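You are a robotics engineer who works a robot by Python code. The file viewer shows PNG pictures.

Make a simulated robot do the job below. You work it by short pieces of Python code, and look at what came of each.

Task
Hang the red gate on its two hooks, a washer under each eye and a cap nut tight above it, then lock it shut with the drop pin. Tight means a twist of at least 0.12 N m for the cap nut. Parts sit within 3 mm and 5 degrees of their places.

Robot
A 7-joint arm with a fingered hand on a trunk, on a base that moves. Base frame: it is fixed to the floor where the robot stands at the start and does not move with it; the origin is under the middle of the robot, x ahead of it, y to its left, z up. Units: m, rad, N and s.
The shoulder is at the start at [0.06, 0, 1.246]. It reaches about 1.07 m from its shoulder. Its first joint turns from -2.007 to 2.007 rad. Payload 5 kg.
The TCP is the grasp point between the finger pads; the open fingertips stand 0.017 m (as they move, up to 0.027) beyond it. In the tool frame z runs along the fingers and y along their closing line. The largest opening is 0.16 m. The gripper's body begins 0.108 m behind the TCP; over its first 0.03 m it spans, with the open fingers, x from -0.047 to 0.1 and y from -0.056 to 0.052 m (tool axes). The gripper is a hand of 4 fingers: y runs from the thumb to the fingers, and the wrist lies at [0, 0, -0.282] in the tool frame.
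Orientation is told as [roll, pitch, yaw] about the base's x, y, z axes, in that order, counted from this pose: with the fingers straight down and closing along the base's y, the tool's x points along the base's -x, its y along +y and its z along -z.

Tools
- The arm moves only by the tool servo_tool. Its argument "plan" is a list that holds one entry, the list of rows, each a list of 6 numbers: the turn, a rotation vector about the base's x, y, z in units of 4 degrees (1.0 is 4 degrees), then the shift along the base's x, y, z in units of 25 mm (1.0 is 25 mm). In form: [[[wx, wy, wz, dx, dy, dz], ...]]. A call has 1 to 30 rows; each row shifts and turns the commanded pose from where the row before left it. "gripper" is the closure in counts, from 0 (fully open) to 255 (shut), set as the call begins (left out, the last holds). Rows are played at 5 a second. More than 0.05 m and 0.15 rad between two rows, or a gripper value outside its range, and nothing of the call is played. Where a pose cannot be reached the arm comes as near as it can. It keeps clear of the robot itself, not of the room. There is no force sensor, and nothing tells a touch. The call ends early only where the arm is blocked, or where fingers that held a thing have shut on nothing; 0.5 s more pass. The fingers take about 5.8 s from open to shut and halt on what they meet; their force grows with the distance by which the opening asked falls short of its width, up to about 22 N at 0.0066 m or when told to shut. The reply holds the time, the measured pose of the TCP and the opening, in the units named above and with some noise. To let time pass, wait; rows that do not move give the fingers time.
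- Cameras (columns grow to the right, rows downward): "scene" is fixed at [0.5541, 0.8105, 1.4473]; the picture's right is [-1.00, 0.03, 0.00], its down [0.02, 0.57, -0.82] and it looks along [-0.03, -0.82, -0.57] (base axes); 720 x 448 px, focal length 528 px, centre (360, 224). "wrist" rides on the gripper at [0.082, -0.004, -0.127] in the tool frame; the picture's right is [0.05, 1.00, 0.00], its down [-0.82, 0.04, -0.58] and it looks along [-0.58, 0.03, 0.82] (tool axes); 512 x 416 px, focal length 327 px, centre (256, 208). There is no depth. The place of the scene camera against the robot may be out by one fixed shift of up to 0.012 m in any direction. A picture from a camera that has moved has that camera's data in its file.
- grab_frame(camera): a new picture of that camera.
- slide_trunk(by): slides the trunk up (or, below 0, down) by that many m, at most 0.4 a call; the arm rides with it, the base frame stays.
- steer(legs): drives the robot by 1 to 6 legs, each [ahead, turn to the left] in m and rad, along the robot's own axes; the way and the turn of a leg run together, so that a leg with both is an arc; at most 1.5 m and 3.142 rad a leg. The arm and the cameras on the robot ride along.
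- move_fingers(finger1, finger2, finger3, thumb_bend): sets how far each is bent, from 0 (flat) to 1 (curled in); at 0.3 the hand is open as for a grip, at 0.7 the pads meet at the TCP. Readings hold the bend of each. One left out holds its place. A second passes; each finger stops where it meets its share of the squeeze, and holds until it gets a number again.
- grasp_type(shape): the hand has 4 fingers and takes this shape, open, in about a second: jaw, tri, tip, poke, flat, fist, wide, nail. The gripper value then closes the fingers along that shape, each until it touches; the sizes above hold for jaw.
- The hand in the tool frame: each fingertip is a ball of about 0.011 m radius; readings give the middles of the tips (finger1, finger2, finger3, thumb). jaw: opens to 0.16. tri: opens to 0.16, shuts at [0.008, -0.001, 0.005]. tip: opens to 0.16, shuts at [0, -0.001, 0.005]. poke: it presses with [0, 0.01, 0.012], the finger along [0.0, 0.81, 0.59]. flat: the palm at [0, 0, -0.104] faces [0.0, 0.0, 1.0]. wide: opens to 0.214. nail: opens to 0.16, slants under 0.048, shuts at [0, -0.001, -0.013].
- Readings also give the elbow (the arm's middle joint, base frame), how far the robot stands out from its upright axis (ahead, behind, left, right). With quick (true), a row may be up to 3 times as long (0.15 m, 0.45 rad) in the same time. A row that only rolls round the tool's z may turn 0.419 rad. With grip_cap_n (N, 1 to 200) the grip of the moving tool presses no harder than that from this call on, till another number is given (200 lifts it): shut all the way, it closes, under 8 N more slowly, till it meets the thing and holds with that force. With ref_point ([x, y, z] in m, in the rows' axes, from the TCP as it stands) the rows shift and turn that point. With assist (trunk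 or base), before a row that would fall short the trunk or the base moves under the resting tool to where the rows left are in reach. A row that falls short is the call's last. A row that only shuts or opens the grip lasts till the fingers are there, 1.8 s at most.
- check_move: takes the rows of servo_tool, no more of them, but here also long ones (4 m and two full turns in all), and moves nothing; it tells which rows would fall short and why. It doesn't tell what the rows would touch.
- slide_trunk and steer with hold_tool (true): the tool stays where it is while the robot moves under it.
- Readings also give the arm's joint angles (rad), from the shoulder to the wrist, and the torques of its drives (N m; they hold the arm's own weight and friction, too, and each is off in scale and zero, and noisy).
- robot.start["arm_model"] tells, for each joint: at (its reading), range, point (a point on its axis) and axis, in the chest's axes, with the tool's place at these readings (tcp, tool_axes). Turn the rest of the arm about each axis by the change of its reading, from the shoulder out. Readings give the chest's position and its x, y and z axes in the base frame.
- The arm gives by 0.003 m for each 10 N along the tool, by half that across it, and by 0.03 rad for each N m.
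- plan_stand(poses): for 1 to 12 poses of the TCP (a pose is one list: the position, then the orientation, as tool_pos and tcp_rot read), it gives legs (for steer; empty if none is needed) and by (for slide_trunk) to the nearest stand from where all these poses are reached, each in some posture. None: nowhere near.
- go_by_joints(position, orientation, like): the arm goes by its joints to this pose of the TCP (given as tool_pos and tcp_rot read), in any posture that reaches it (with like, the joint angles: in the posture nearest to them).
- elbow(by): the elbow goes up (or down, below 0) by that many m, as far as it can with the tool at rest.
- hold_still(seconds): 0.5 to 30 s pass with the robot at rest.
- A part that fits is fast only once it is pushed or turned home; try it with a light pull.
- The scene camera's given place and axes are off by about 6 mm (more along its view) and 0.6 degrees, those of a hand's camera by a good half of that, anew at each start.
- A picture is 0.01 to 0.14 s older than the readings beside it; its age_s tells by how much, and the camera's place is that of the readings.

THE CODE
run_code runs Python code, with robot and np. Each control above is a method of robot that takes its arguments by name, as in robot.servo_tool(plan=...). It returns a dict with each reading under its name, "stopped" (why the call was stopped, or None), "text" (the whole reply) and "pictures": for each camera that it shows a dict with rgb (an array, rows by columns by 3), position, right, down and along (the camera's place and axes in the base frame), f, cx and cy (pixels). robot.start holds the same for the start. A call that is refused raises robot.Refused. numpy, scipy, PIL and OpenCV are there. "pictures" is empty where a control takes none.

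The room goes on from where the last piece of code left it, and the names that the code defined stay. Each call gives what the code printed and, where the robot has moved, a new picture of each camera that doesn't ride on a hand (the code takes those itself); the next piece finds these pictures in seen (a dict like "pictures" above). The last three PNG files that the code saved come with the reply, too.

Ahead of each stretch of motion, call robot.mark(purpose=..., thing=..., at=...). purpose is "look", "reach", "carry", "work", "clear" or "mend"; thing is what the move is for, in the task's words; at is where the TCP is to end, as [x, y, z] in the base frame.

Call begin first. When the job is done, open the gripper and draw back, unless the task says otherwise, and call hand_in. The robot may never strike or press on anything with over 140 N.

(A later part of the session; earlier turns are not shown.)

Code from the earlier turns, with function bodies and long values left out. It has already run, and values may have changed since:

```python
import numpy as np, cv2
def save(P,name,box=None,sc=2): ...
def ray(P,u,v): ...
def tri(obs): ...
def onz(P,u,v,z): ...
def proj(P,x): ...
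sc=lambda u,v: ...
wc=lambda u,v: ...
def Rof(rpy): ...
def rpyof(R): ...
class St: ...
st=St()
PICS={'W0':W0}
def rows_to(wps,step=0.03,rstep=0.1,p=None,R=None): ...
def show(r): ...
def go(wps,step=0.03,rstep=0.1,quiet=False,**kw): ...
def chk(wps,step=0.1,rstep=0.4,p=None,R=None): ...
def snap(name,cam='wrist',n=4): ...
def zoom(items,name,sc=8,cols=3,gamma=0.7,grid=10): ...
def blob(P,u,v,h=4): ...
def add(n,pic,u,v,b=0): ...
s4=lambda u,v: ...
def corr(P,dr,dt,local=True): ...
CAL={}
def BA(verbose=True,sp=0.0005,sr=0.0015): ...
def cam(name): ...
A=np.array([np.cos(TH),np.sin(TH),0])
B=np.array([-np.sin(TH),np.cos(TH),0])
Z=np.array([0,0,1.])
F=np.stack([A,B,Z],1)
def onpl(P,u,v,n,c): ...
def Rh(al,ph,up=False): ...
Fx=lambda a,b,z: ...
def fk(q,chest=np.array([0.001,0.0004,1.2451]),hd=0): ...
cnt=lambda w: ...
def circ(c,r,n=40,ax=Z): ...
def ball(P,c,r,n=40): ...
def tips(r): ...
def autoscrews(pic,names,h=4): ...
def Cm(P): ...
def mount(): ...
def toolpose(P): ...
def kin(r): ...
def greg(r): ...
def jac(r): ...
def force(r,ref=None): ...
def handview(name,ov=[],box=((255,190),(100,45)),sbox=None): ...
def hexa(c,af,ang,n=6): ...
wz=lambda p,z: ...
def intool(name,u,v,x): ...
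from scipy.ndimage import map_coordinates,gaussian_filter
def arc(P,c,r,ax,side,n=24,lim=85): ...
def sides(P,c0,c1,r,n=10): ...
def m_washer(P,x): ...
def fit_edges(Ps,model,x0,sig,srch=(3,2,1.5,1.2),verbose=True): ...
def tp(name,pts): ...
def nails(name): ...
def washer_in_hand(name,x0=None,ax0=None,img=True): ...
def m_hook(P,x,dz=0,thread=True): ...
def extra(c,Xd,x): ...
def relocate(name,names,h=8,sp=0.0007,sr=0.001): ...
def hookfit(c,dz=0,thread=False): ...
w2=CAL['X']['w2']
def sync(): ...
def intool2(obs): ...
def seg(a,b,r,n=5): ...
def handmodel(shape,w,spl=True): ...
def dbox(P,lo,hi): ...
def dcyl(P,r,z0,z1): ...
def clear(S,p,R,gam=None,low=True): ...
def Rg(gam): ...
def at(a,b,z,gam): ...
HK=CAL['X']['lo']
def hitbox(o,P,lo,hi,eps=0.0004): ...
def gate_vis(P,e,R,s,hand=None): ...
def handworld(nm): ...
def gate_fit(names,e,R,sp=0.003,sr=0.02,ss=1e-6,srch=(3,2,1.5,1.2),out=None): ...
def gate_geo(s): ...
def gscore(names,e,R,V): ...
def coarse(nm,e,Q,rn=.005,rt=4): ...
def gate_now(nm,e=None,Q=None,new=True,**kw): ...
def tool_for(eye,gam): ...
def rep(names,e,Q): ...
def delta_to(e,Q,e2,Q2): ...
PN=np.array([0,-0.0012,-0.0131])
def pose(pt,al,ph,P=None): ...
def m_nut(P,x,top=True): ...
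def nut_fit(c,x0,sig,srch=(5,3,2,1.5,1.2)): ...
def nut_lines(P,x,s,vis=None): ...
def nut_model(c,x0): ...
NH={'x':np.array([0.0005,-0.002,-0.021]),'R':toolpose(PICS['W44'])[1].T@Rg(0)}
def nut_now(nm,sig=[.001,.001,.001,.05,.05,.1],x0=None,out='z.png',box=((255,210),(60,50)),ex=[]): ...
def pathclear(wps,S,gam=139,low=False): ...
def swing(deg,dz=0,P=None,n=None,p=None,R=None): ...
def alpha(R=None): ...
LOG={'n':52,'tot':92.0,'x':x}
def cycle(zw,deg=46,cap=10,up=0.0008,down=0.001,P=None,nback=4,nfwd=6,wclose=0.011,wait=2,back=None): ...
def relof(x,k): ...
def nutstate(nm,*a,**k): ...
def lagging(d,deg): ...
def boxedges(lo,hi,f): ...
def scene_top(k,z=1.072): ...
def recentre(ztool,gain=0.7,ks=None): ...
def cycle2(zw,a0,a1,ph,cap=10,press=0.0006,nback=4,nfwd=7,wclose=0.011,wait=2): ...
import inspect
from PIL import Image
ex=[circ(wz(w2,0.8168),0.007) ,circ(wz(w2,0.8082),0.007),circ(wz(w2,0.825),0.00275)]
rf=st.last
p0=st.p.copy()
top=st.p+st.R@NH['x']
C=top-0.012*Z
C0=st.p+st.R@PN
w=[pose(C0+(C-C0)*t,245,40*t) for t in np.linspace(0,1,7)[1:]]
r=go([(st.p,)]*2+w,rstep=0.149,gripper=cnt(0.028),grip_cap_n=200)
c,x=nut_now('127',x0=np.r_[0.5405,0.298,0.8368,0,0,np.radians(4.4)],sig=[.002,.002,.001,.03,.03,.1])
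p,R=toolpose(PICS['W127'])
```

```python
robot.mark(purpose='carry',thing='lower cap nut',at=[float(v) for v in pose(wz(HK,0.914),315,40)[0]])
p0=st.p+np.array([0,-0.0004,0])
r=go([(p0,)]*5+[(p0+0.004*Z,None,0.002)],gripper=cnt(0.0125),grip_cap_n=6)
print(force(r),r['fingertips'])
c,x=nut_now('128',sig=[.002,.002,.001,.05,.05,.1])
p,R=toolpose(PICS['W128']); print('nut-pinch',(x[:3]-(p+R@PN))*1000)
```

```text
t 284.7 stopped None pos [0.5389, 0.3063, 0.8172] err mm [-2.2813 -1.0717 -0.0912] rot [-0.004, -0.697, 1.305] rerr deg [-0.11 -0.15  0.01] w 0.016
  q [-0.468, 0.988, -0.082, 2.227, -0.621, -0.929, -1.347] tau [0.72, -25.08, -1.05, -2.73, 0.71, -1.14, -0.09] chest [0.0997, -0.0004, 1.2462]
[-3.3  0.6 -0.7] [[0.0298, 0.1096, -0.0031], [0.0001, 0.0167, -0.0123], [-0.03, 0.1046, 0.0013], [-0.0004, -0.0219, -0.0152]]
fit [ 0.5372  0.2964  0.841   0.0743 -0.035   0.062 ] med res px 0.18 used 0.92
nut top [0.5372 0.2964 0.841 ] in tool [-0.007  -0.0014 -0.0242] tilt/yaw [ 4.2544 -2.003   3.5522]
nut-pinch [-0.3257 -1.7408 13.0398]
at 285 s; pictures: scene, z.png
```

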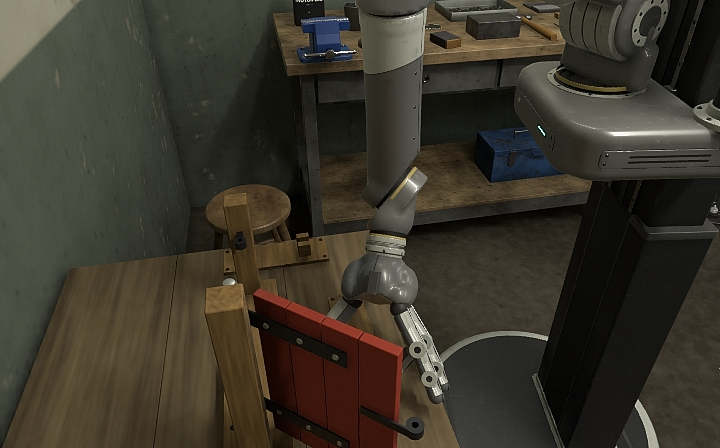

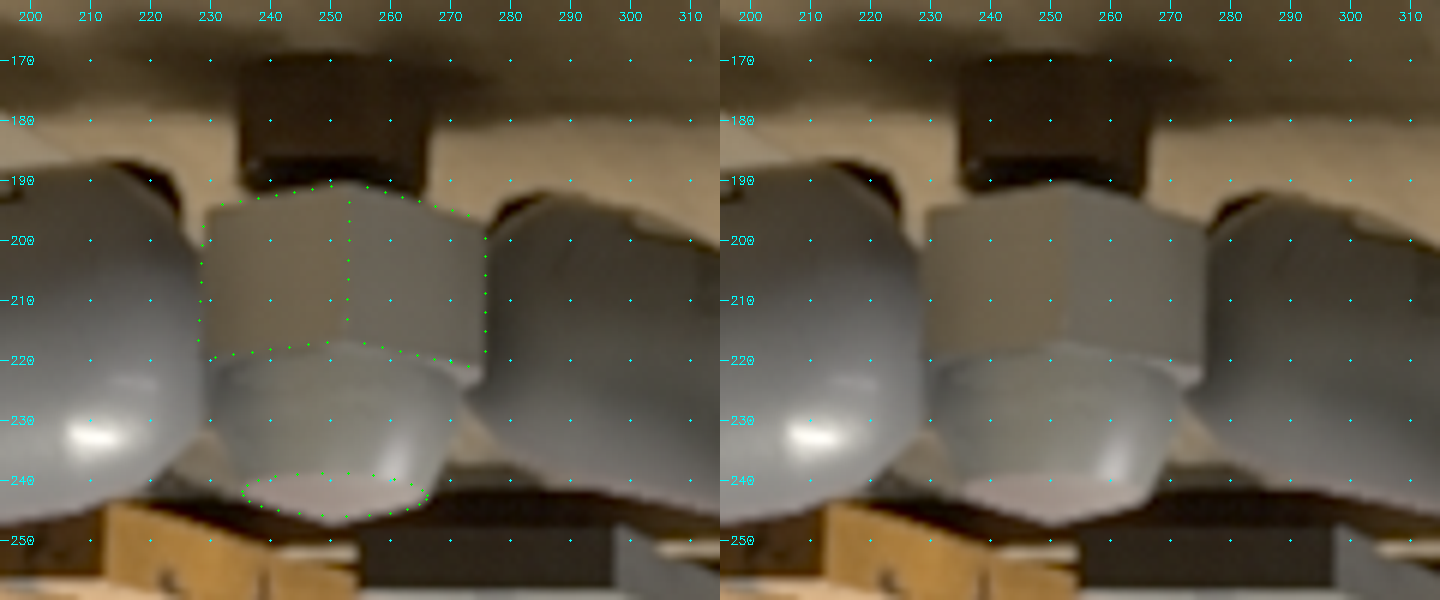

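```python
S=handmodel('nail',.018)
for al in (315,310,300,285,270,258,250):
    for ph in (36,38,40,43):
        print(al,ph,clear(S,*pose(wz(HK,0.9235),al,ph),139,True),clear(S,*pose(wz(HK,0.9135),al,ph),139,True)['uphook'],clear(S,*pose(wz(HK,0.9085),al,ph),139,True))
C0=st.p+st.R@PN
tg=wz(HK,0.9235)
w=[(st.p+0.012*Z-0.001*A,None,0.006),pose(C0+0.04*Z,247,40),pose(Fx(0.63,0.19,0.905),268,40),pose(Fx(0.70,0.195,0.922),296,40),pose(tg-0.025*B-0.005*A,311,40),pose(tg-0.004*B,313,40)+(0.012,)]
pathclear(w,S,139,True); print(chk(w)['text'], len(rows_to(w,0.03,0.12)[0]))
```

```text
315 36 {'post': 3, 'lpost': 131, 'sill': 60, 'uphook': -2, 'gate': 16} -2 {'post': 3, 'lpost': 130, 'sill': 45, 'uphook': -2, 'gate': 6}
315 38 {'post': 4, 'lpost': 129, 'sill': 59, 'uphook': 2, 'gate': 17} 2 {'post': 4, 'lpost': 129, 'sill': 45, 'uphook': 2, 'gate': 6}
315 40 {'post': 4, 'lpost': 127, 'sill': 59, 'uphook': 7, 'gate': 17} 7 {'post': 4, 'lpost': 127, 'sill': 45, 'uphook': 7, 'gate': 6}
315 43 {'post': 4, 'lpost': 125, 'sill': 59, 'uphook': 13, 'gate': 17} 13 {'post': 4, 'lpost': 122, 'sill': 44, 'uphook': 13, 'gate': 6}
310 36 {'post': 7, 'lpost': 125, 'sill': 62, 'uphook': -2, 'gate': 16} -2 {'post': 7, 'lpost': 124, 'sill': 47, 'uphook': -2, 'gate': 6}
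310 38 {'post': 7, 'lpost': 122, 'sill': 61, 'uphook': 2, 'gate': 18} 2 {'post': 7, 'lpost': 119, 'sill': 47, 'uphook': 2, 'gate': 6}
310 40 {'post': 8, 'lpost': 120, 'sill': 61, 'uphook': 7, 'gate': 18} 7 {'post': 8, 'lpost': 115, 'sill': 47, 'uphook': 7, 'gate': 6}
310 43 {'post': 8, 'lpost': 116, 'sill': 61, 'uphook': 13, 'gate': 18} 13 {'post': 8, 'lpost': 109, 'sill': 47, 'uphook': 13, 'gate': 6}
300 36 {'post': 14, 'lpost': 112, 'sill': 66, 'uphook': -2, 'gate': 16} -2 {'post': 14, 'lpost': 106, 'sill': 53, 'uphook': -2, 'gate': 8}
300 38 {'post': 15, 'lpost': 109, 'sill': 66, 'uphook': 2, 'gate': 19} 2 {'post': 15, 'lpost': 100, 'sill': 53, 'uphook': 2, 'gate': 8}
300 40 {'post': 15, 'lpost': 102, 'sill': 66, 'uphook': 7, 'gate': 19} 7 {'post': 15, 'lpost': 94, 'sill': 53, 'uphook': 7, 'gate': 8}
300 43 {'post': 15, 'lpost': 93, 'sill': 66, 'uphook': 13, 'gate': 19} 13 {'post': 15, 'lpost': 85, 'sill': 53, 'uphook': 13, 'gate': 8}
285 36 {'post': 24, 'lpost': 85, 'sill': 73, 'uphook': -2, 'gate': 17} -2 {'post': 24, 'lpost': 85, 'sill': 62, 'uphook': -2, 'gate': 10}
285 38 {'post': 24, 'lpost': 83, 'sill': 73, 'uphook': 2, 'gate': 18} 2 {'post': 24, 'lpost': 79, 'sill': 61, 'uphook': 2, 'gate': 10}
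285 40 {'post': 24, 'lpost': 81, 'sill': 73, 'uphook': 7, 'gate': 18} 7 {'post': 24, 'lpost': 71, 'sill': 61, 'uphook': 7, 'gate': 10}
285 43 {'post': 24, 'lpost': 69, 'sill': 73, 'uphook': 13, 'gate': 18} 13 {'post': 24, 'lpost': 59, 'sill': 61, 'uphook': 13, 'gate': 10}
270 36 {'post': 29, 'lpost': 76, 'sill': 78, 'uphook': -2, 'gate': 12} -2 {'post': 29, 'lpost': 76, 'sill': 67, 'uphook': -2, 'gate': 11}
270 38 {'post': 29, 'lpost': 74, 'sill': 77, 'uphook': 2, 'gate': 12} 2 {'post': 29, 'lpost': 74, 'sill': 66, 'uphook': 2, 'gate': 11}
270 40 {'post': 29, 'lpost': 73, 'sill': 77, 'uphook': 7, 'gate': 12} 7 {'post': 29, 'lpost': 65, 'sill': 66, 'uphook': 7, 'gate': 11}
270 43 {'post': 29, 'lpost': 63, 'sill': 77, 'uphook': 13, 'gate': 12} 13 {'post': 29, 'lpost': 52, 'sill': 66, 'uphook': 13, 'gate': 11}
258 36 {'post': 26, 'lpost': 79, 'sill': 78, 'uphook': -2, 'gate': 6} -2 {'post': 26, 'lpost': 79, 'sill': 68, 'uphook': -2, 'gate': 5}
258 38 {'post': 26, 'lpost': 78, 'sill': 78, 'uphook': 2, 'gate': 6} 2 {'post': 26, 'lpost': 77, 'sill': 67, 'uphook': 2, 'gate': 5}
258 40 {'post': 26, 'lpost': 77, 'sill': 77, 'uphook': 7, 'gate': 6} 7 {'post': 26, 'lpost': 69, 'sill': 66, 'uphook': 7, 'gate': 5}
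258 43 {'post': 26, 'lpost': 67, 'sill': 77, 'uphook': 13, 'gate': 6} 13 {'post': 26, 'lpost': 57, 'sill': 66, 'uphook': 13, 'gate': 5}
250 36 {'post': 23, 'lpost': 89, 'sill': 77, 'uphook': -2, 'gate': -9} -2 {'post': 23, 'lpost': 89, 'sill': 66, 'uphook': -2, 'gate': -9}
250 38 {'post': 23, 'lpost': 88, 'sill': 77, 'uphook': 2, 'gate': -9} 2 {'post': 23, 'lpost': 85, 'sill': 66, 'uphook': 2, 'gate': -9}
250 40 {'post': 23, 'lpost': 87, 'sill': 76, 'uphook': 7, 'gate': -9} 7 {'post': 23, 'lpost': 78, 'sill': 65, 'uphook': 7, 'gate': -9}
250 43 {'post': 23, 'lpost': 77, 'sill': 75, 'uphook': 13, 'gate': -8} 13 {'post': 23, 'lpost': 67, 'sill': 64, 'uphook': 13, 'gate': -8}
clear {'post': 8, 'lpost': 17, 'sill': 60, 'uphook': 10, 'gate': 17, 'pin': 26}
every row is in reach
fingertips at the last pose, as now bent (base frame): [[0.635, 0.272, 0.897], [0.678, 0.357, 0.923], [0.6, 0.307, 0.932], [0.703, 0.386, 0.926]]
every row is in reach
fingertips at the last pose, as now bent (base frame): [[0.635, 0.272, 0.897], [0.678, 0.357, 0.923], [0.6, 0.307, 0.932], [0.703, 0.386, 0.926]] 18
at 285 s; pictures: scene
```

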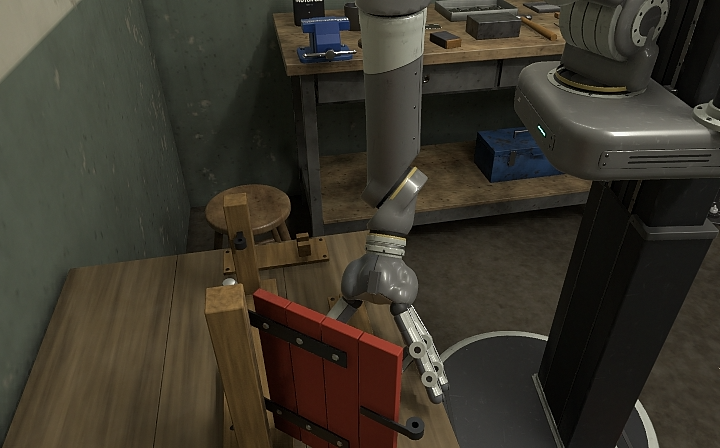

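```python
_clear0=clear
def clear(S,p,R,gam=None,low=True):
    o=_clear0(S,p,R,gam,low)
    P=(p+S[:,:3]@R.T-HK*[1,1,0])@F+[0,.224,0]
    o['keeper']=round(1000*float((np.minimum(dcyl(P,.012,.94,.962),dbox(P,[-.006,-.03,.94],[.006,0,.962]))-S[:,3]).min()))
    return o
w=[(st.p+0.012*Z-0.001*A,None,0.006),pose(C0+0.04*Z+0.005*A,247,40),pose(Fx(0.64,0.218,0.905),264,40),pose(Fx(0.70,0.228,0.922),288,40),pose(tg-0.02*B-0.008*A,307,40),pose(tg-0.002*B,312,40)+(0.008,)]
pathclear(w,S,139,True); print(chk(w)['text'], len(rows_to(w,0.03,0.12)[0]))
```

```text
clear {'post': 7, 'lpost': 46, 'sill': 60, 'uphook': 8, 'gate': 17, 'keeper': 13, 'pin': 25}
every row is in reach
fingertips at the last pose, as now bent (base frame): [[0.633, 0.276, 0.897], [0.677, 0.359, 0.923], [0.598, 0.31, 0.932], [0.703, 0.388, 0.926]]
every row is in reach
fingertips at the last pose, as now bent (base frame): [[0.633, 0.276, 0.897], [0.677, 0.359, 0.923], [0.598, 0.31, 0.932], [0.703, 0.388, 0.926]] 17
at 285 s; pictures: scene
```

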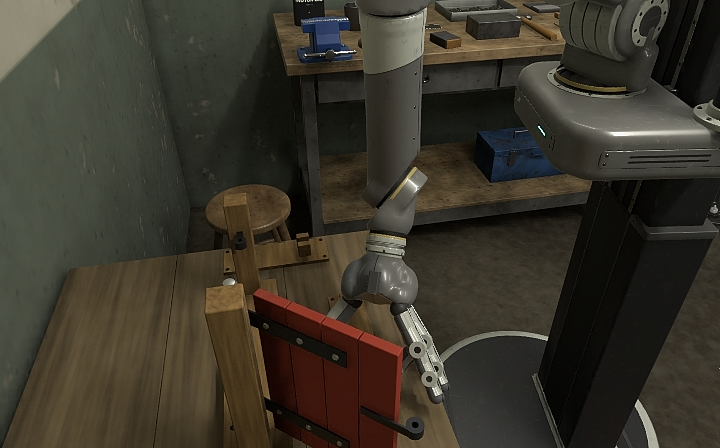

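```python
w=[(st.p+0.012*Z-0.001*A,None,0.006),pose(C0+0.04*Z+0.005*A,247,40),pose(Fx(0.64,0.221,0.905),264,40),pose(Fx(0.70,0.233,0.922),289,40),pose(tg-0.016*B-0.010*A,307,40)+(0.015,)]
pathclear(w,S,139,True)
r=go(w,rstep=0.12)
print(force(r))
ex=[circ(wz(HK,0.9115),0.004),circ(wz(HK,0.901),0.0105),circ(wz(HK,0.8792),0.012)]
c,x=nut_now('129',sig=[.002,.002,.001,.05,.05,.1],box=((255,190),(60,70)),ex=ex)
save(PICS['W129'],'w.png') if 0 else Image.fromarray(np.clip(255*(PICS['W129']['rgb']/255)**.7,0,255).astype(np.uint8)).resize((1024,832)).save('w.png')
```

```text
clear {'post': 18, 'lpost': 50, 'sill': 60, 'uphook': 18, 'gate': 17, 'keeper': 18, 'pin': 25}
t 288.0 stopped None pos [0.6749, 0.3625, 0.9135] err mm [ 0.2902 -1.1804  0.0352] rot [-0.002, -0.7, 2.382] rerr deg [ 0.14  0.02 -0.21] w 0.016
  q [-0.433, 1.164, -0.145, 1.154, -1.901, -1.555, -0.403] tau [-0.26, -32.9, -0.69, -8.58, 0.89, -0.44, -0.1] chest [0.0997, -0.0004, 1.246]
[-0.3  0.  -0.2]
fit [0.6824 0.3564 0.9376 0.0452 0.0194 1.1124] med res px 0.19 used 0.88
nut top [0.6824 0.3564 0.9376] in tool [-0.0076 -0.0014 -0.0236] tilt/yaw [ 2.5899  1.1101 63.7362]
at 288 s; pictures: scene, z.png, w.png
```

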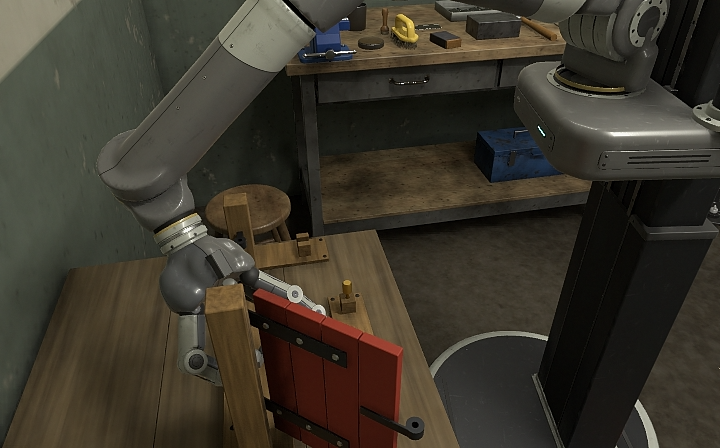

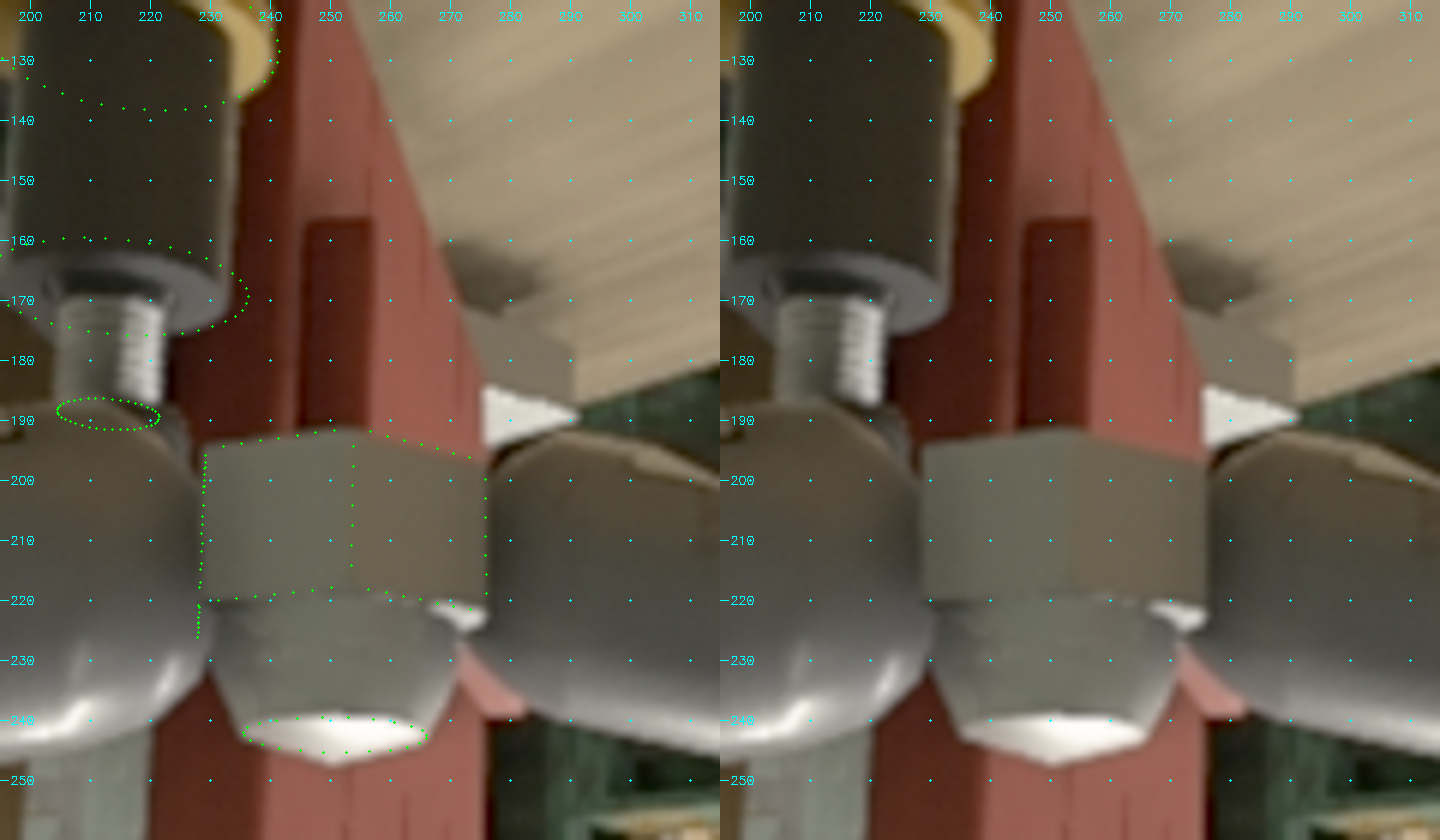

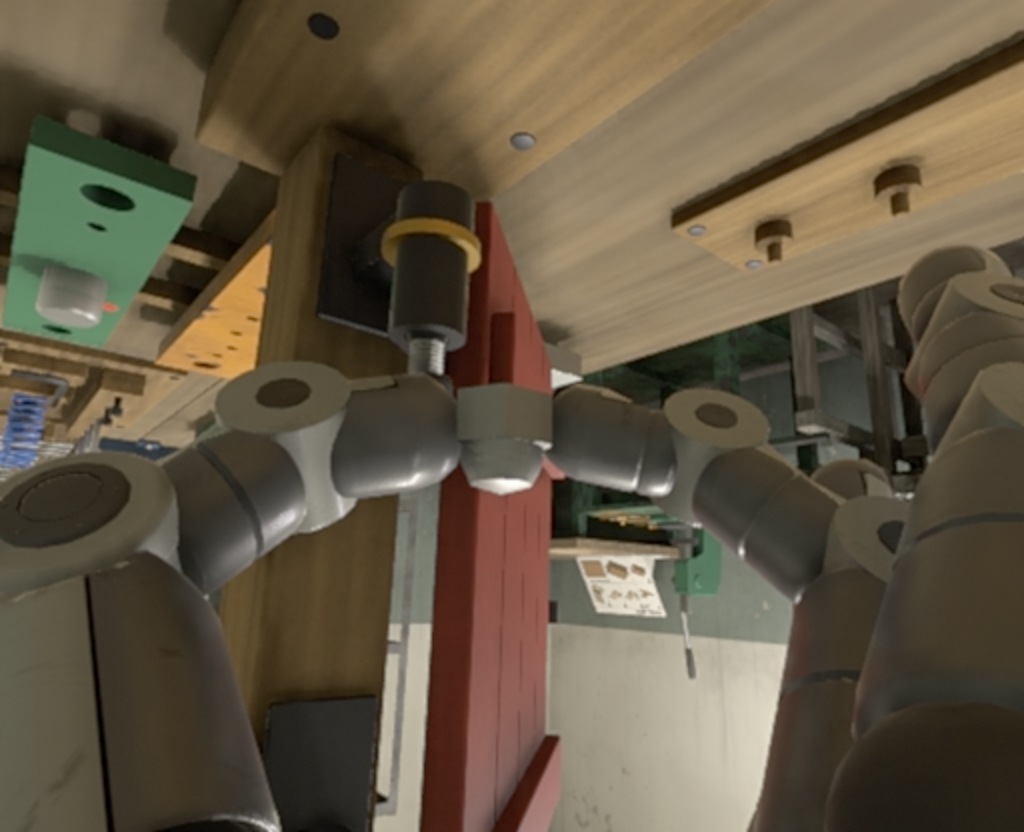

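```python
PB=NH['x']-0.02*NH['R'][:,2]   # nut bottom centre in tool
print(PB)
p,R=toolpose(PICS['W129']); err=(p+R@PB)-(st.p+st.R@PB); print('cmd->true',err*1000)
b0=st.p+st.R@PB
bt=wz(HK,0.9135)-err
w=[pose((b0+bt)/2*[1,1,0]+Z*(b0[2]+0.0015),310,39.5,PB)+(0.012,),pose(wz(bt,b0[2]),313,39,PB)+(0.012,),pose(bt,313,39,PB)+(0.004,)]
pathclear(w,S,139,True)
r=go(w); print(force(r))
ex=[circ(wz(HK,0.9115),0.004),circ(wz(HK,0.901),0.004),circ(wz(HK,0.901),0.009),circ(wz(HK,0.8792),0.012)]
c,x=nut_now('130',sig=[.002,.002,.001,.05,.05,.1],box=((255,185),(60,70)),ex=ex)
p,R=toolpose(PICS['W130']); print('bottom-HK',(p+R@(NH['x']-0.02*NH['R'][:,2])-wz(HK,0.9115))*1000)
```

```text
[ 0.0046 -0.0017 -0.0077]
cmd->true [ 0.1037 -1.7678  1.1773]
clear {'post': 4, 'lpost': 106, 'sill': 56, 'uphook': 3, 'gate': 14, 'keeper': 88, 'pin': 104}
t 289.2 stopped None pos [0.6806, 0.3802, 0.9101] err mm [-0.3032 -1.559   0.8972] rot [-0.008, -0.682, 2.49] rerr deg [ 0.33 -0.16 -0.23] w 0.016
  q [-0.452, 1.239, -0.131, 0.993, -1.929, -1.649, -0.349] tau [-0.09, -34.09, -0.35, -8.52, 0.81, -0.33, -0.17] chest [0.1001, -0.0004, 1.246]
[-0.3  0.2 -0.1]
fit [0.6881 0.3758 0.9329 0.0418 0.0144 1.2423] med res px 0.15 used 0.97
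nut top [0.6881 0.3758 0.9329] in tool [-0.0078 -0.0012 -0.0235] tilt/yaw [ 2.3968  0.8233 71.1776]
bottom-HK [-0.8979  0.4229  1.3839]
at 289 s; pictures: scene, z.png
```

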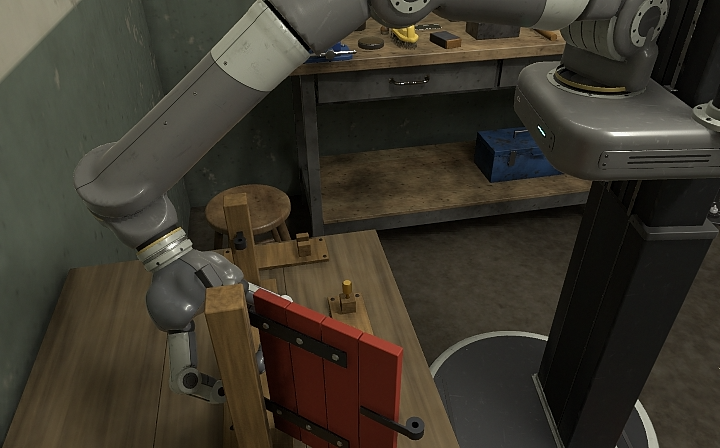

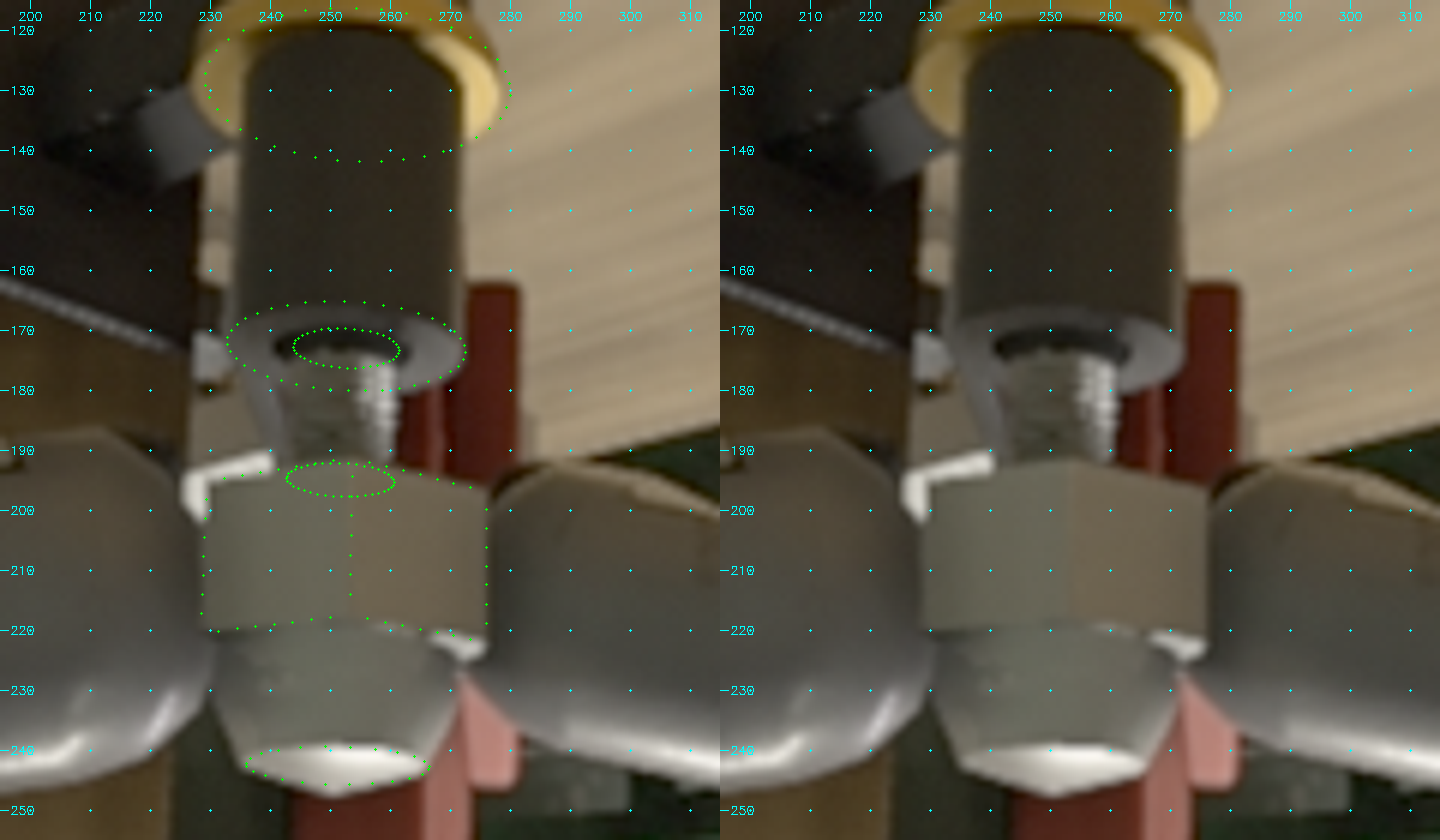

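```python
rf=st.last; p0=st.p.copy()
r=go([(p0+np.array([0.0006,-0.0002,-0.002]),),(p0+np.array([0.0006,-0.0002,-0.0068]),None,0.002)]); print(force(r),force(r,rf))
c,x=nut_now('131',sig=[.002,.002,.001,.05,.05,.1],box=((255,185),(60,70)),ex=ex)
p,R=toolpose(PICS['W131']); print('bottom-HK',(p+R@(NH['x']-0.02*NH['R'][:,2])-wz(HK,0.9115))*1000)
```

```text
t 290.3 stopped None pos [0.6812, 0.38, 0.9029] err mm [-0.3032 -1.559   0.4972] rot [-0.009, -0.679, 2.49] rerr deg [ 0.26 -0.32 -0.27] w 0.0156
  q [-0.452, 1.251, -0.133, 0.984, -1.929, -1.644, -0.354] tau [0.0, -32.42, -1.14, -8.0, 0.29, -0.52, -0.17] chest [0.0998, -0.0004, 1.246]
[0.3 1.2 1.9] [0.6 1.  2. ]
fit [0.6896 0.3758 0.9264 0.0315 0.0315 1.2338] med res px 0.19 used 0.91
nut top [0.6896 0.3758 0.9264] in tool [-0.0083 -0.0016 -0.0228] tilt/yaw [ 1.8075  1.8051 70.6921]
bottom-HK [ 0.2081  0.2194 -5.1194]
at 290 s; pictures: scene, z.png
```

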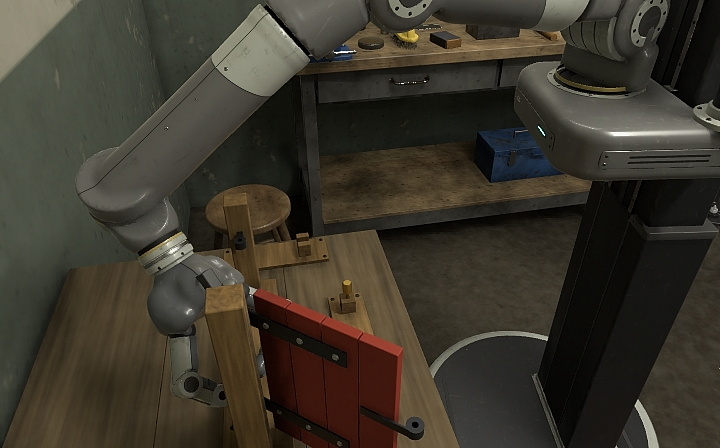

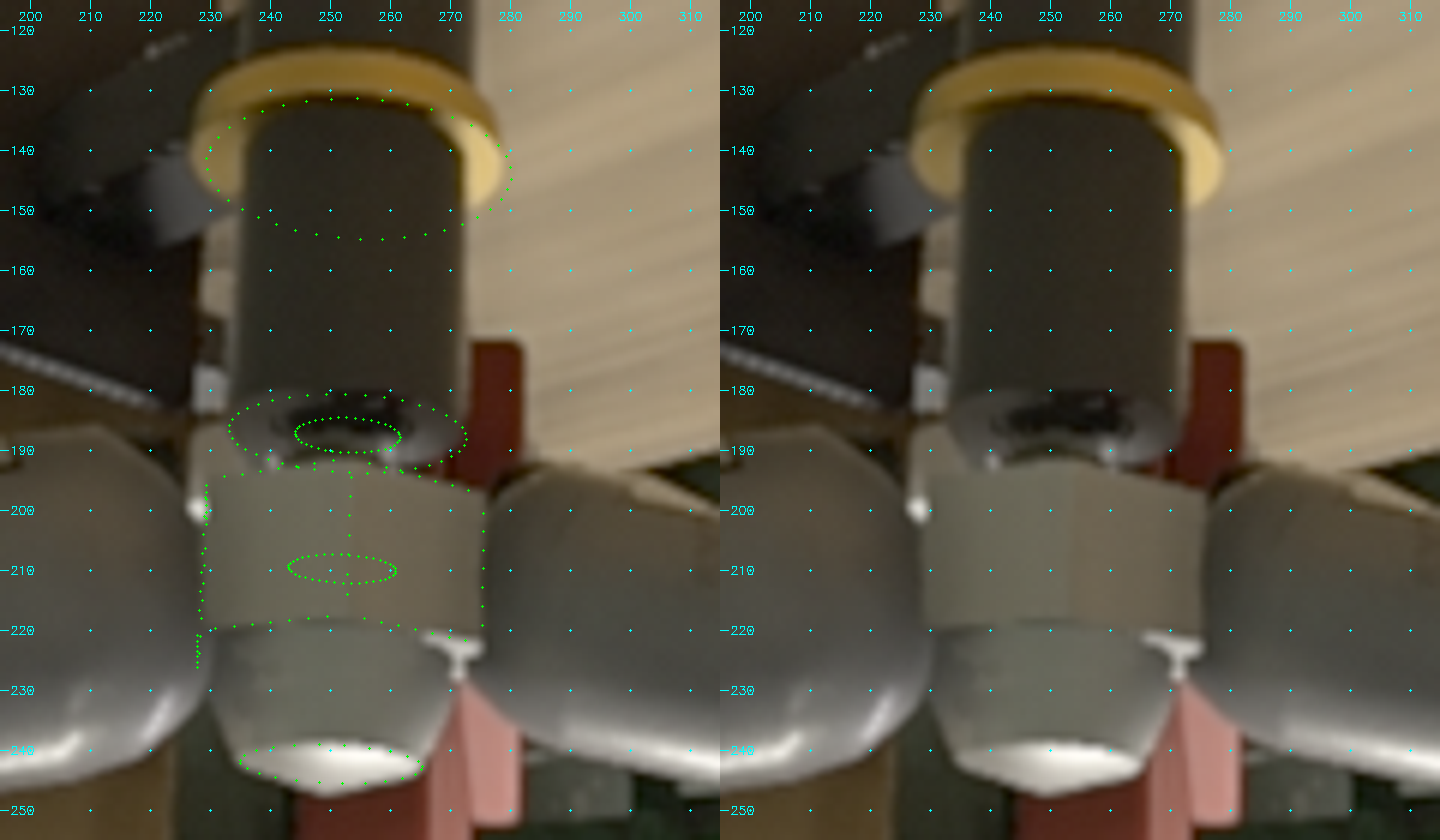

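```python
LOG['P']=np.array([0.0001,-0.0015,-0.0134]); P=LOG['P']
C=st.p+st.R@P+np.array([0,0.0002,0])
w=[pose(C-Z*(0.0003+0.0002*t),313-53*t,39+min(1,2*t),P) for t in np.linspace(0,1,9)[1:]]
pathclear(w,S,139,True)
robot.mark(purpose='work',thing='lower cap nut',at=[float(v) for v in w[-1][0]])
r=go(w,rstep=0.149,gripper=cnt(0.011),grip_cap_n=8); print(force(r),force(r,rf))
c,x=nut_now('132',sig=[.002,.002,.001,.05,.05,.1],box=((255,185),(60,70)),ex=ex)
p,R=toolpose(PICS['W132']); print('bottom-HK',(p+R@(NH['x']-0.02*NH['R'][:,2])-wz(HK,0.9115))*1000)
Image.fromarray(np.clip(255*(PICS['W132']['rgb']/255)**.7,0,255).astype(np.uint8)).resize((1024,832)).save('w.png')
```

```text
clear {'post': 6, 'lpost': 69, 'sill': 50, 'uphook': 4, 'gate': 6, 'keeper': 38, 'pin': 115}
t 292.3 stopped None pos [0.6867, 0.3843, 0.9035] err mm [-1.0349 -2.183   1.4471] rot [-0.009, -0.701, 1.571] rerr deg [ 0.16 -0.4   0.07] w 0.0155
  q [-0.471, 0.949, -0.133, 1.688, -1.51, -0.874, -0.564] tau [-0.17, -29.19, -1.11, -7.04, 0.65, -0.38, -0.08] chest [0.0996, -0.0005, 1.246]
[-0.8  0.4  0.3] [-0.9 -0.4  0.8]
fit [0.6899 0.3764 0.9254 0.0307 0.0004 0.3641] med res px 0.13 used 0.81
nut top [0.6899 0.3764 0.9254] in tool [-0.0079 -0.0014 -0.0238] tilt/yaw [ 1.7589  0.0232 20.8589]
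bottom-HK [ 1.1101  0.8364 -6.0539]
at 292 s; pictures: scene, z.png, w.png
```

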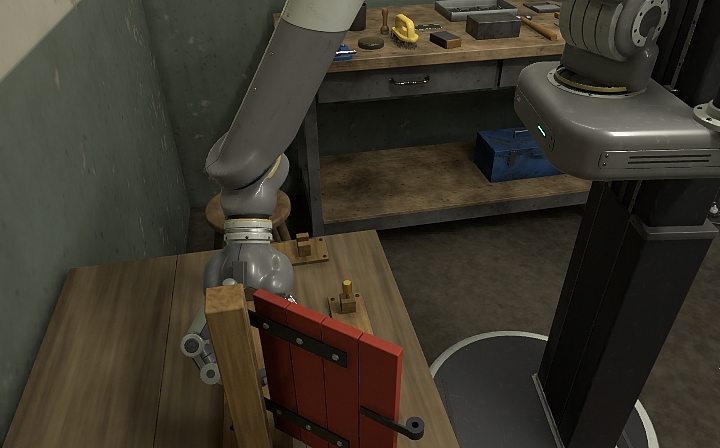

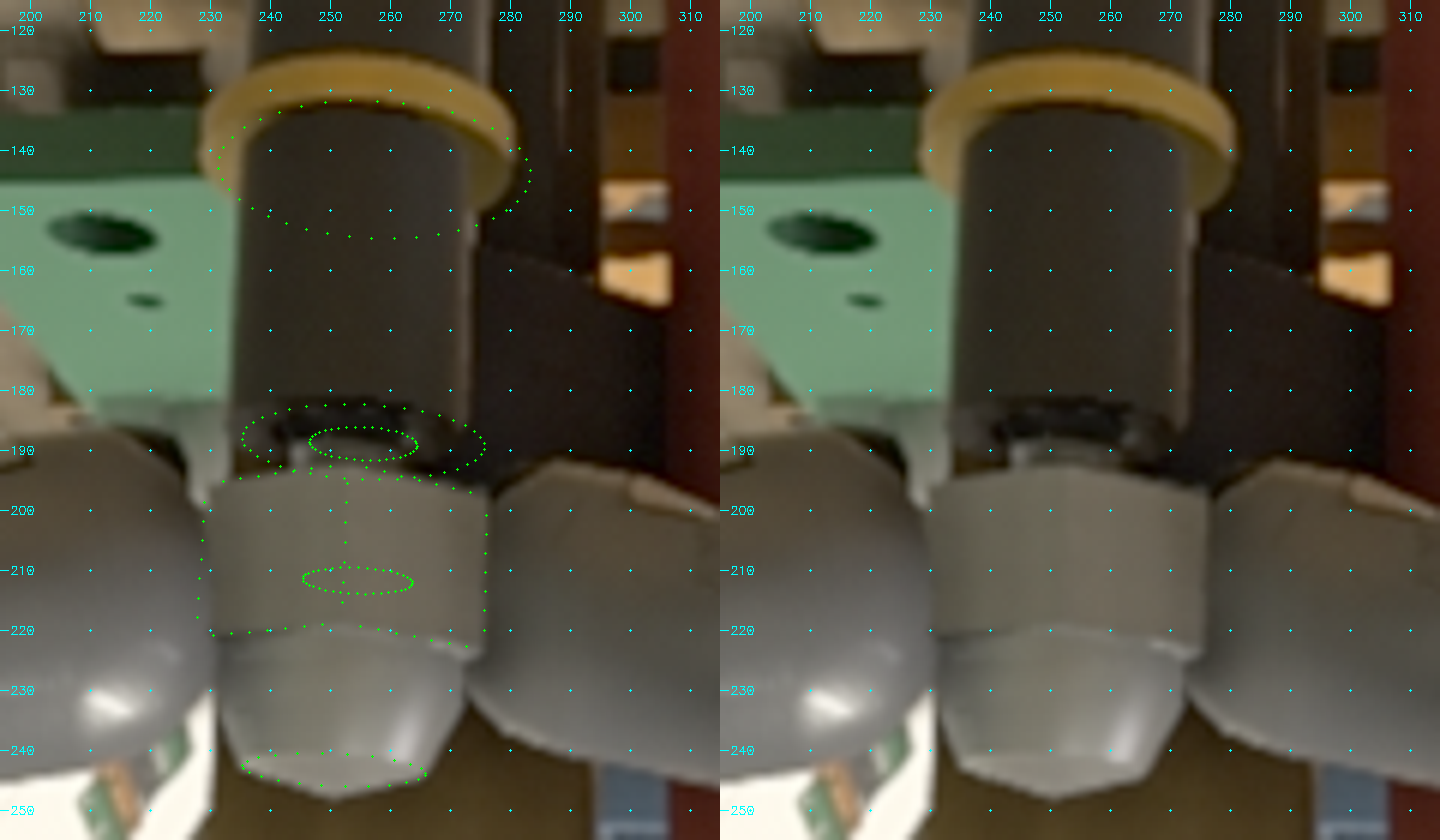

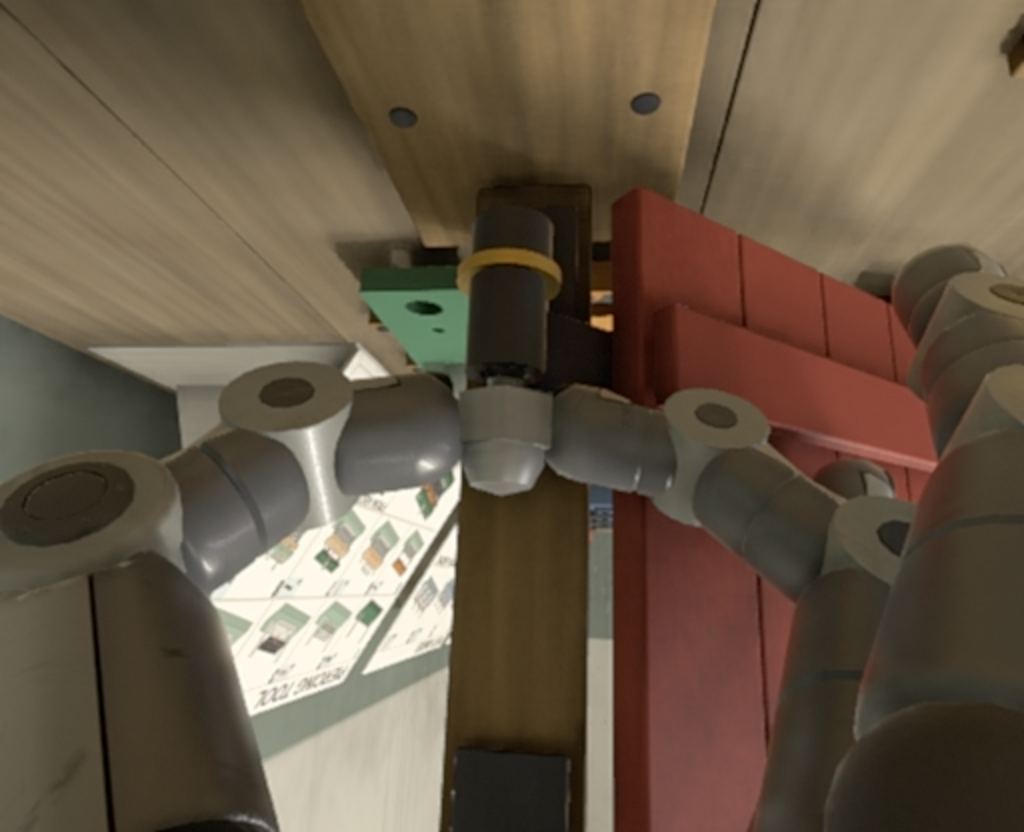

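```python
WO=0.0002*A+0.0006*B
def _nutstate(nm,zw,z0,yaw0,out='z.png',new=True):
    if new: snap('W'+nm)
    c=cam('W'+nm);p,R=toolpose(PICS['W'+nm])
    mw=lambda P,x:[arc(P,x[:3]+WO,.012,Z,'near',24,80),arc(P,x[:3]+WO-.003*Z,.012,Z,'near',16,60)]
    w=fit_edges(c,mw,wz(HK,zw),[.0007,.0007,.0007],srch=(4,3,2,1.5,1.2),verbose=False); s=w-wz(HK,zw)
    best=None
    im=np.asarray(c['rgb'],float);gm=np.minimum(np.sqrt(sum(gaussian_filter(im,(.8,.8,0),order=o)**2 for o in((1,0,0),(0,1,0))).sum(-1)),8)
    for dz in np.arange(-.002,.0021,.0004):
        for dy in range(-30,30,2):
            x=np.r_[w[:2],z0+dz,0,0,np.radians(yaw0+dy)];uv=proj(c,np.vstack(nut_model(c,x)(c,x)));sc=map_coordinates(gm,[uv[:,1]-.5,uv[:,0]-.5],order=1).mean()
            if best is None or sc>best[0]: best=(sc,x)
    x=best[1];mm=nut_model(c,x);x=fit_edges(c,mm,x,[.0004,.0004,.002,.01,.01,.1],srch=(2,1.5,1.2),verbose=False)
    yaw=np.degrees(x[5]); print(f'[{nm}] top {x[2]-s[2]:.4f} yaw {yaw:.1f} hand {alpha(R):.1f} rel {(yaw-alpha(R)+30)%60-30:.1f} tilt',np.degrees(x[3:5]).round(1),'s',(s*1000).round(1),'nut-hook',((x[:2]-w[:2])*1000).round(1),'nut in tool',(R.T@(x[:3]-p)*1000).round(1))
    it=(c,(255,185),(45,70),mm(c,x)+mw(c,w))
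    if out: zoom([it,it[:3]],out,6,2,0.6)
    return x,it,R.T@(x[:3]-p)
zw=0.8792
nutstate('131',zw,0.9262,71,None,False)
x,_,_=nutstate('132',zw,0.926,20,None,False)
LOG['x']=x;LOG['C']=C-0.0005*Z;LOG['tot']=50;LOG['n']=132
d,items=cycle2(zw,315,260,40,cap=8,press=0.0006,nback=7,nfwd=7)
zoom([items[0],items[0][:3],items[1],items[1][:3]],'z.png',4,4,0.6)
```

```text
[131] top 0.9267 yaw 70.1 hand 312.8 rel -2.7 tilt [0.4 0.3] s [ 0.7 -0.1 -0.6] nut-hook [-0. -0.] nut in tool [ -8.4  -1.7 -22.4]
[132] top 0.9258 yaw 20.8 hand 260.0 rel 0.8 tilt [ 0.5 -0.1] s [ 1.2 -0.4 -0.3] nut-hook [-0.   0.1] nut in tool [ -7.5  -1.4 -24.1]
[133] top 0.9261 yaw 20.0 hand 315.1 rel 4.9 tilt [0.5 0.4] s [0.3 0.2 0.1] nut-hook [-0.2  0.1] nut in tool [ -8.5  -2.3 -22.6]
[134] top 0.9258 yaw -35.2 hand 259.6 rel 5.2 tilt [0.5 0.2] s [-0.3 -0.3 -0.2] nut-hook [-0.3 -0. ] nut in tool [ -8.1  -1.  -23.1]
   turned 55.2 total 105 Fopen [-0.1  0.2 -0.2] F [-1.1 -1.3  1.6] tau [0.77, -0.4, -0.16] [0.77, -0.45, -0.12] w 0.0161 q [-0.464, 0.946, -0.124, 1.695, -1.508, -0.86, -0.572] t 298.0
at 298 s; pictures: scene, z.png
```

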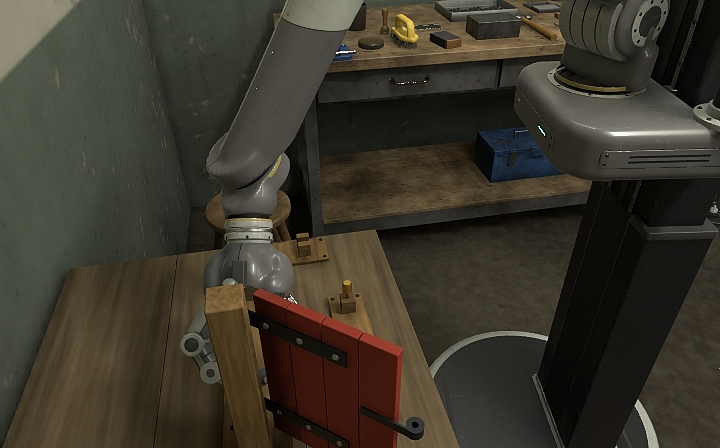

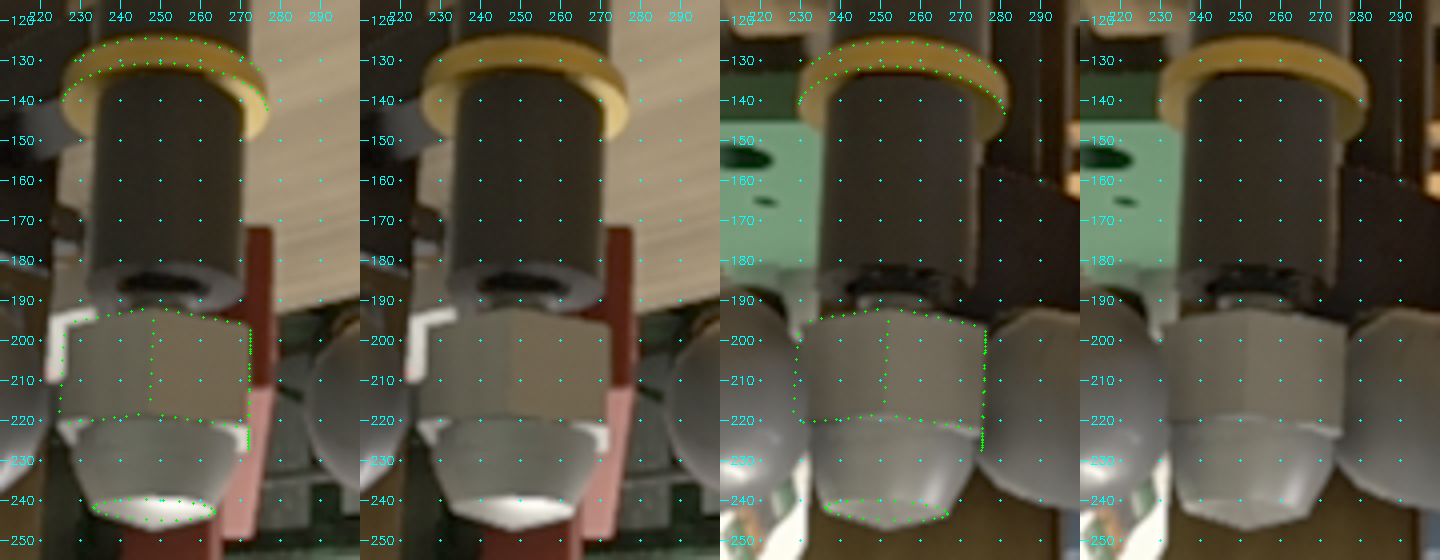

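```python
So=handmodel('nail',.028)
for al in (315,316,256,255): print(al,clear(So,*pose(wz(HK,0.913),al,40),139,True))
its=[]
for i in range(3):
    d,items=cycle2(zw,315,256,40,cap=9,press=0.0006,nback=7,nfwd=7); its+=items
    recentre(0.0125,0.4)
    if lagging(d,59): break
zoom(its,'z.png',3,6,0.6)
```

```text
315 {'post': 5, 'lpost': 127, 'sill': 49, 'uphook': 7, 'gate': 12, 'keeper': 100}
316 {'post': 4, 'lpost': 128, 'sill': 49, 'uphook': 7, 'gate': 12, 'keeper': 100}
256 {'post': 24, 'lpost': 74, 'sill': 69, 'uphook': 7, 'gate': 2, 'keeper': 48}
255 {'post': 24, 'lpost': 75, 'sill': 69, 'uphook': 7, 'gate': 0, 'keeper': 49}
[135] top 0.9263 yaw -35.4 hand 315.3 rel 9.3 tilt [0.2 0.5] s [0.5 0.9 0.4] nut-hook [-0.1  0. ] nut in tool [ -8.8  -1.5 -22.5]
[136] top 0.9258 yaw -97.9 hand 255.8 rel 6.3 tilt [ 0.5 -0.3] s [0.7 0.1 0.7] nut-hook [-0.1 -0.1] nut in tool [ -8.2  -1.1 -22.9]
   turned 62.5 total 168 Fopen [-0.1  0.5 -0.2] F [-1.1  0.4  1. ] tau [0.82, -0.51, -0.01] [0.64, -0.27, -0.1] w 0.0163 q [-0.459, 0.932, -0.105, 1.728, -1.464, -0.806, -0.595] t 303.6
   recentre [-0.6  0.4  0.2]
   lag -3.5
[137] top 0.9255 yaw -97.0 hand 314.8 rel 8.2 tilt [0.3 0.3] s [0.7 1.1 0.4] nut-hook [-0.2  0.1] nut in tool [ -7.6  -2.3 -22.3]
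[138] top 0.9256 yaw -158.8 hand 255.8 rel 5.4 tilt [0.5 0.2] s [ 0.6 -0.3 -0. ] nut-hook [-0.2  0. ] nut in tool [ -8.2  -1.4 -21.9]
   turned 61.8 total 229 Fopen [-0. -0.  0.] F [ 0.1 -0.4  0.5] tau [0.8, -0.37, -0.1] [0.59, -0.67, -0.17] w 0.0163 q [-0.454, 0.927, -0.096, 1.731, -1.477, -0.794, -0.592] t 309.7
   recentre [ 0.1  0.8 -0.7]
   lag -2.8
[139] top 0.9255 yaw -158.3 hand 314.8 rel 6.9 tilt [0.6 0.3] s [-0.   0.3  0.7] nut-hook [-0.3 -0.1] nut in tool [ -8.8  -2.2 -23.4]
[140] top 0.9252 yaw -218.9 hand 255.9 rel 5.2 tilt [0.4 0.1] s [-0.1  0.2  0.6] nut-hook [-0.3  0.1] nut in tool [ -8.1  -1.1 -23.3]
   turned 60.6 total 290 Fopen [-0.3  0.2 -0.5] F [-0.6 -0.3  0.9] tau [0.82, -0.4, -0.01] [0.51, -0.49, -0.03] w 0.016 q [-0.443, 0.932, -0.086, 1.728, -1.484, -0.794, -0.593] t 315.5
   recentre [-0.2  0.4  0.7]
   lag -1.6
at 316 s; pictures: scene, z.png
```

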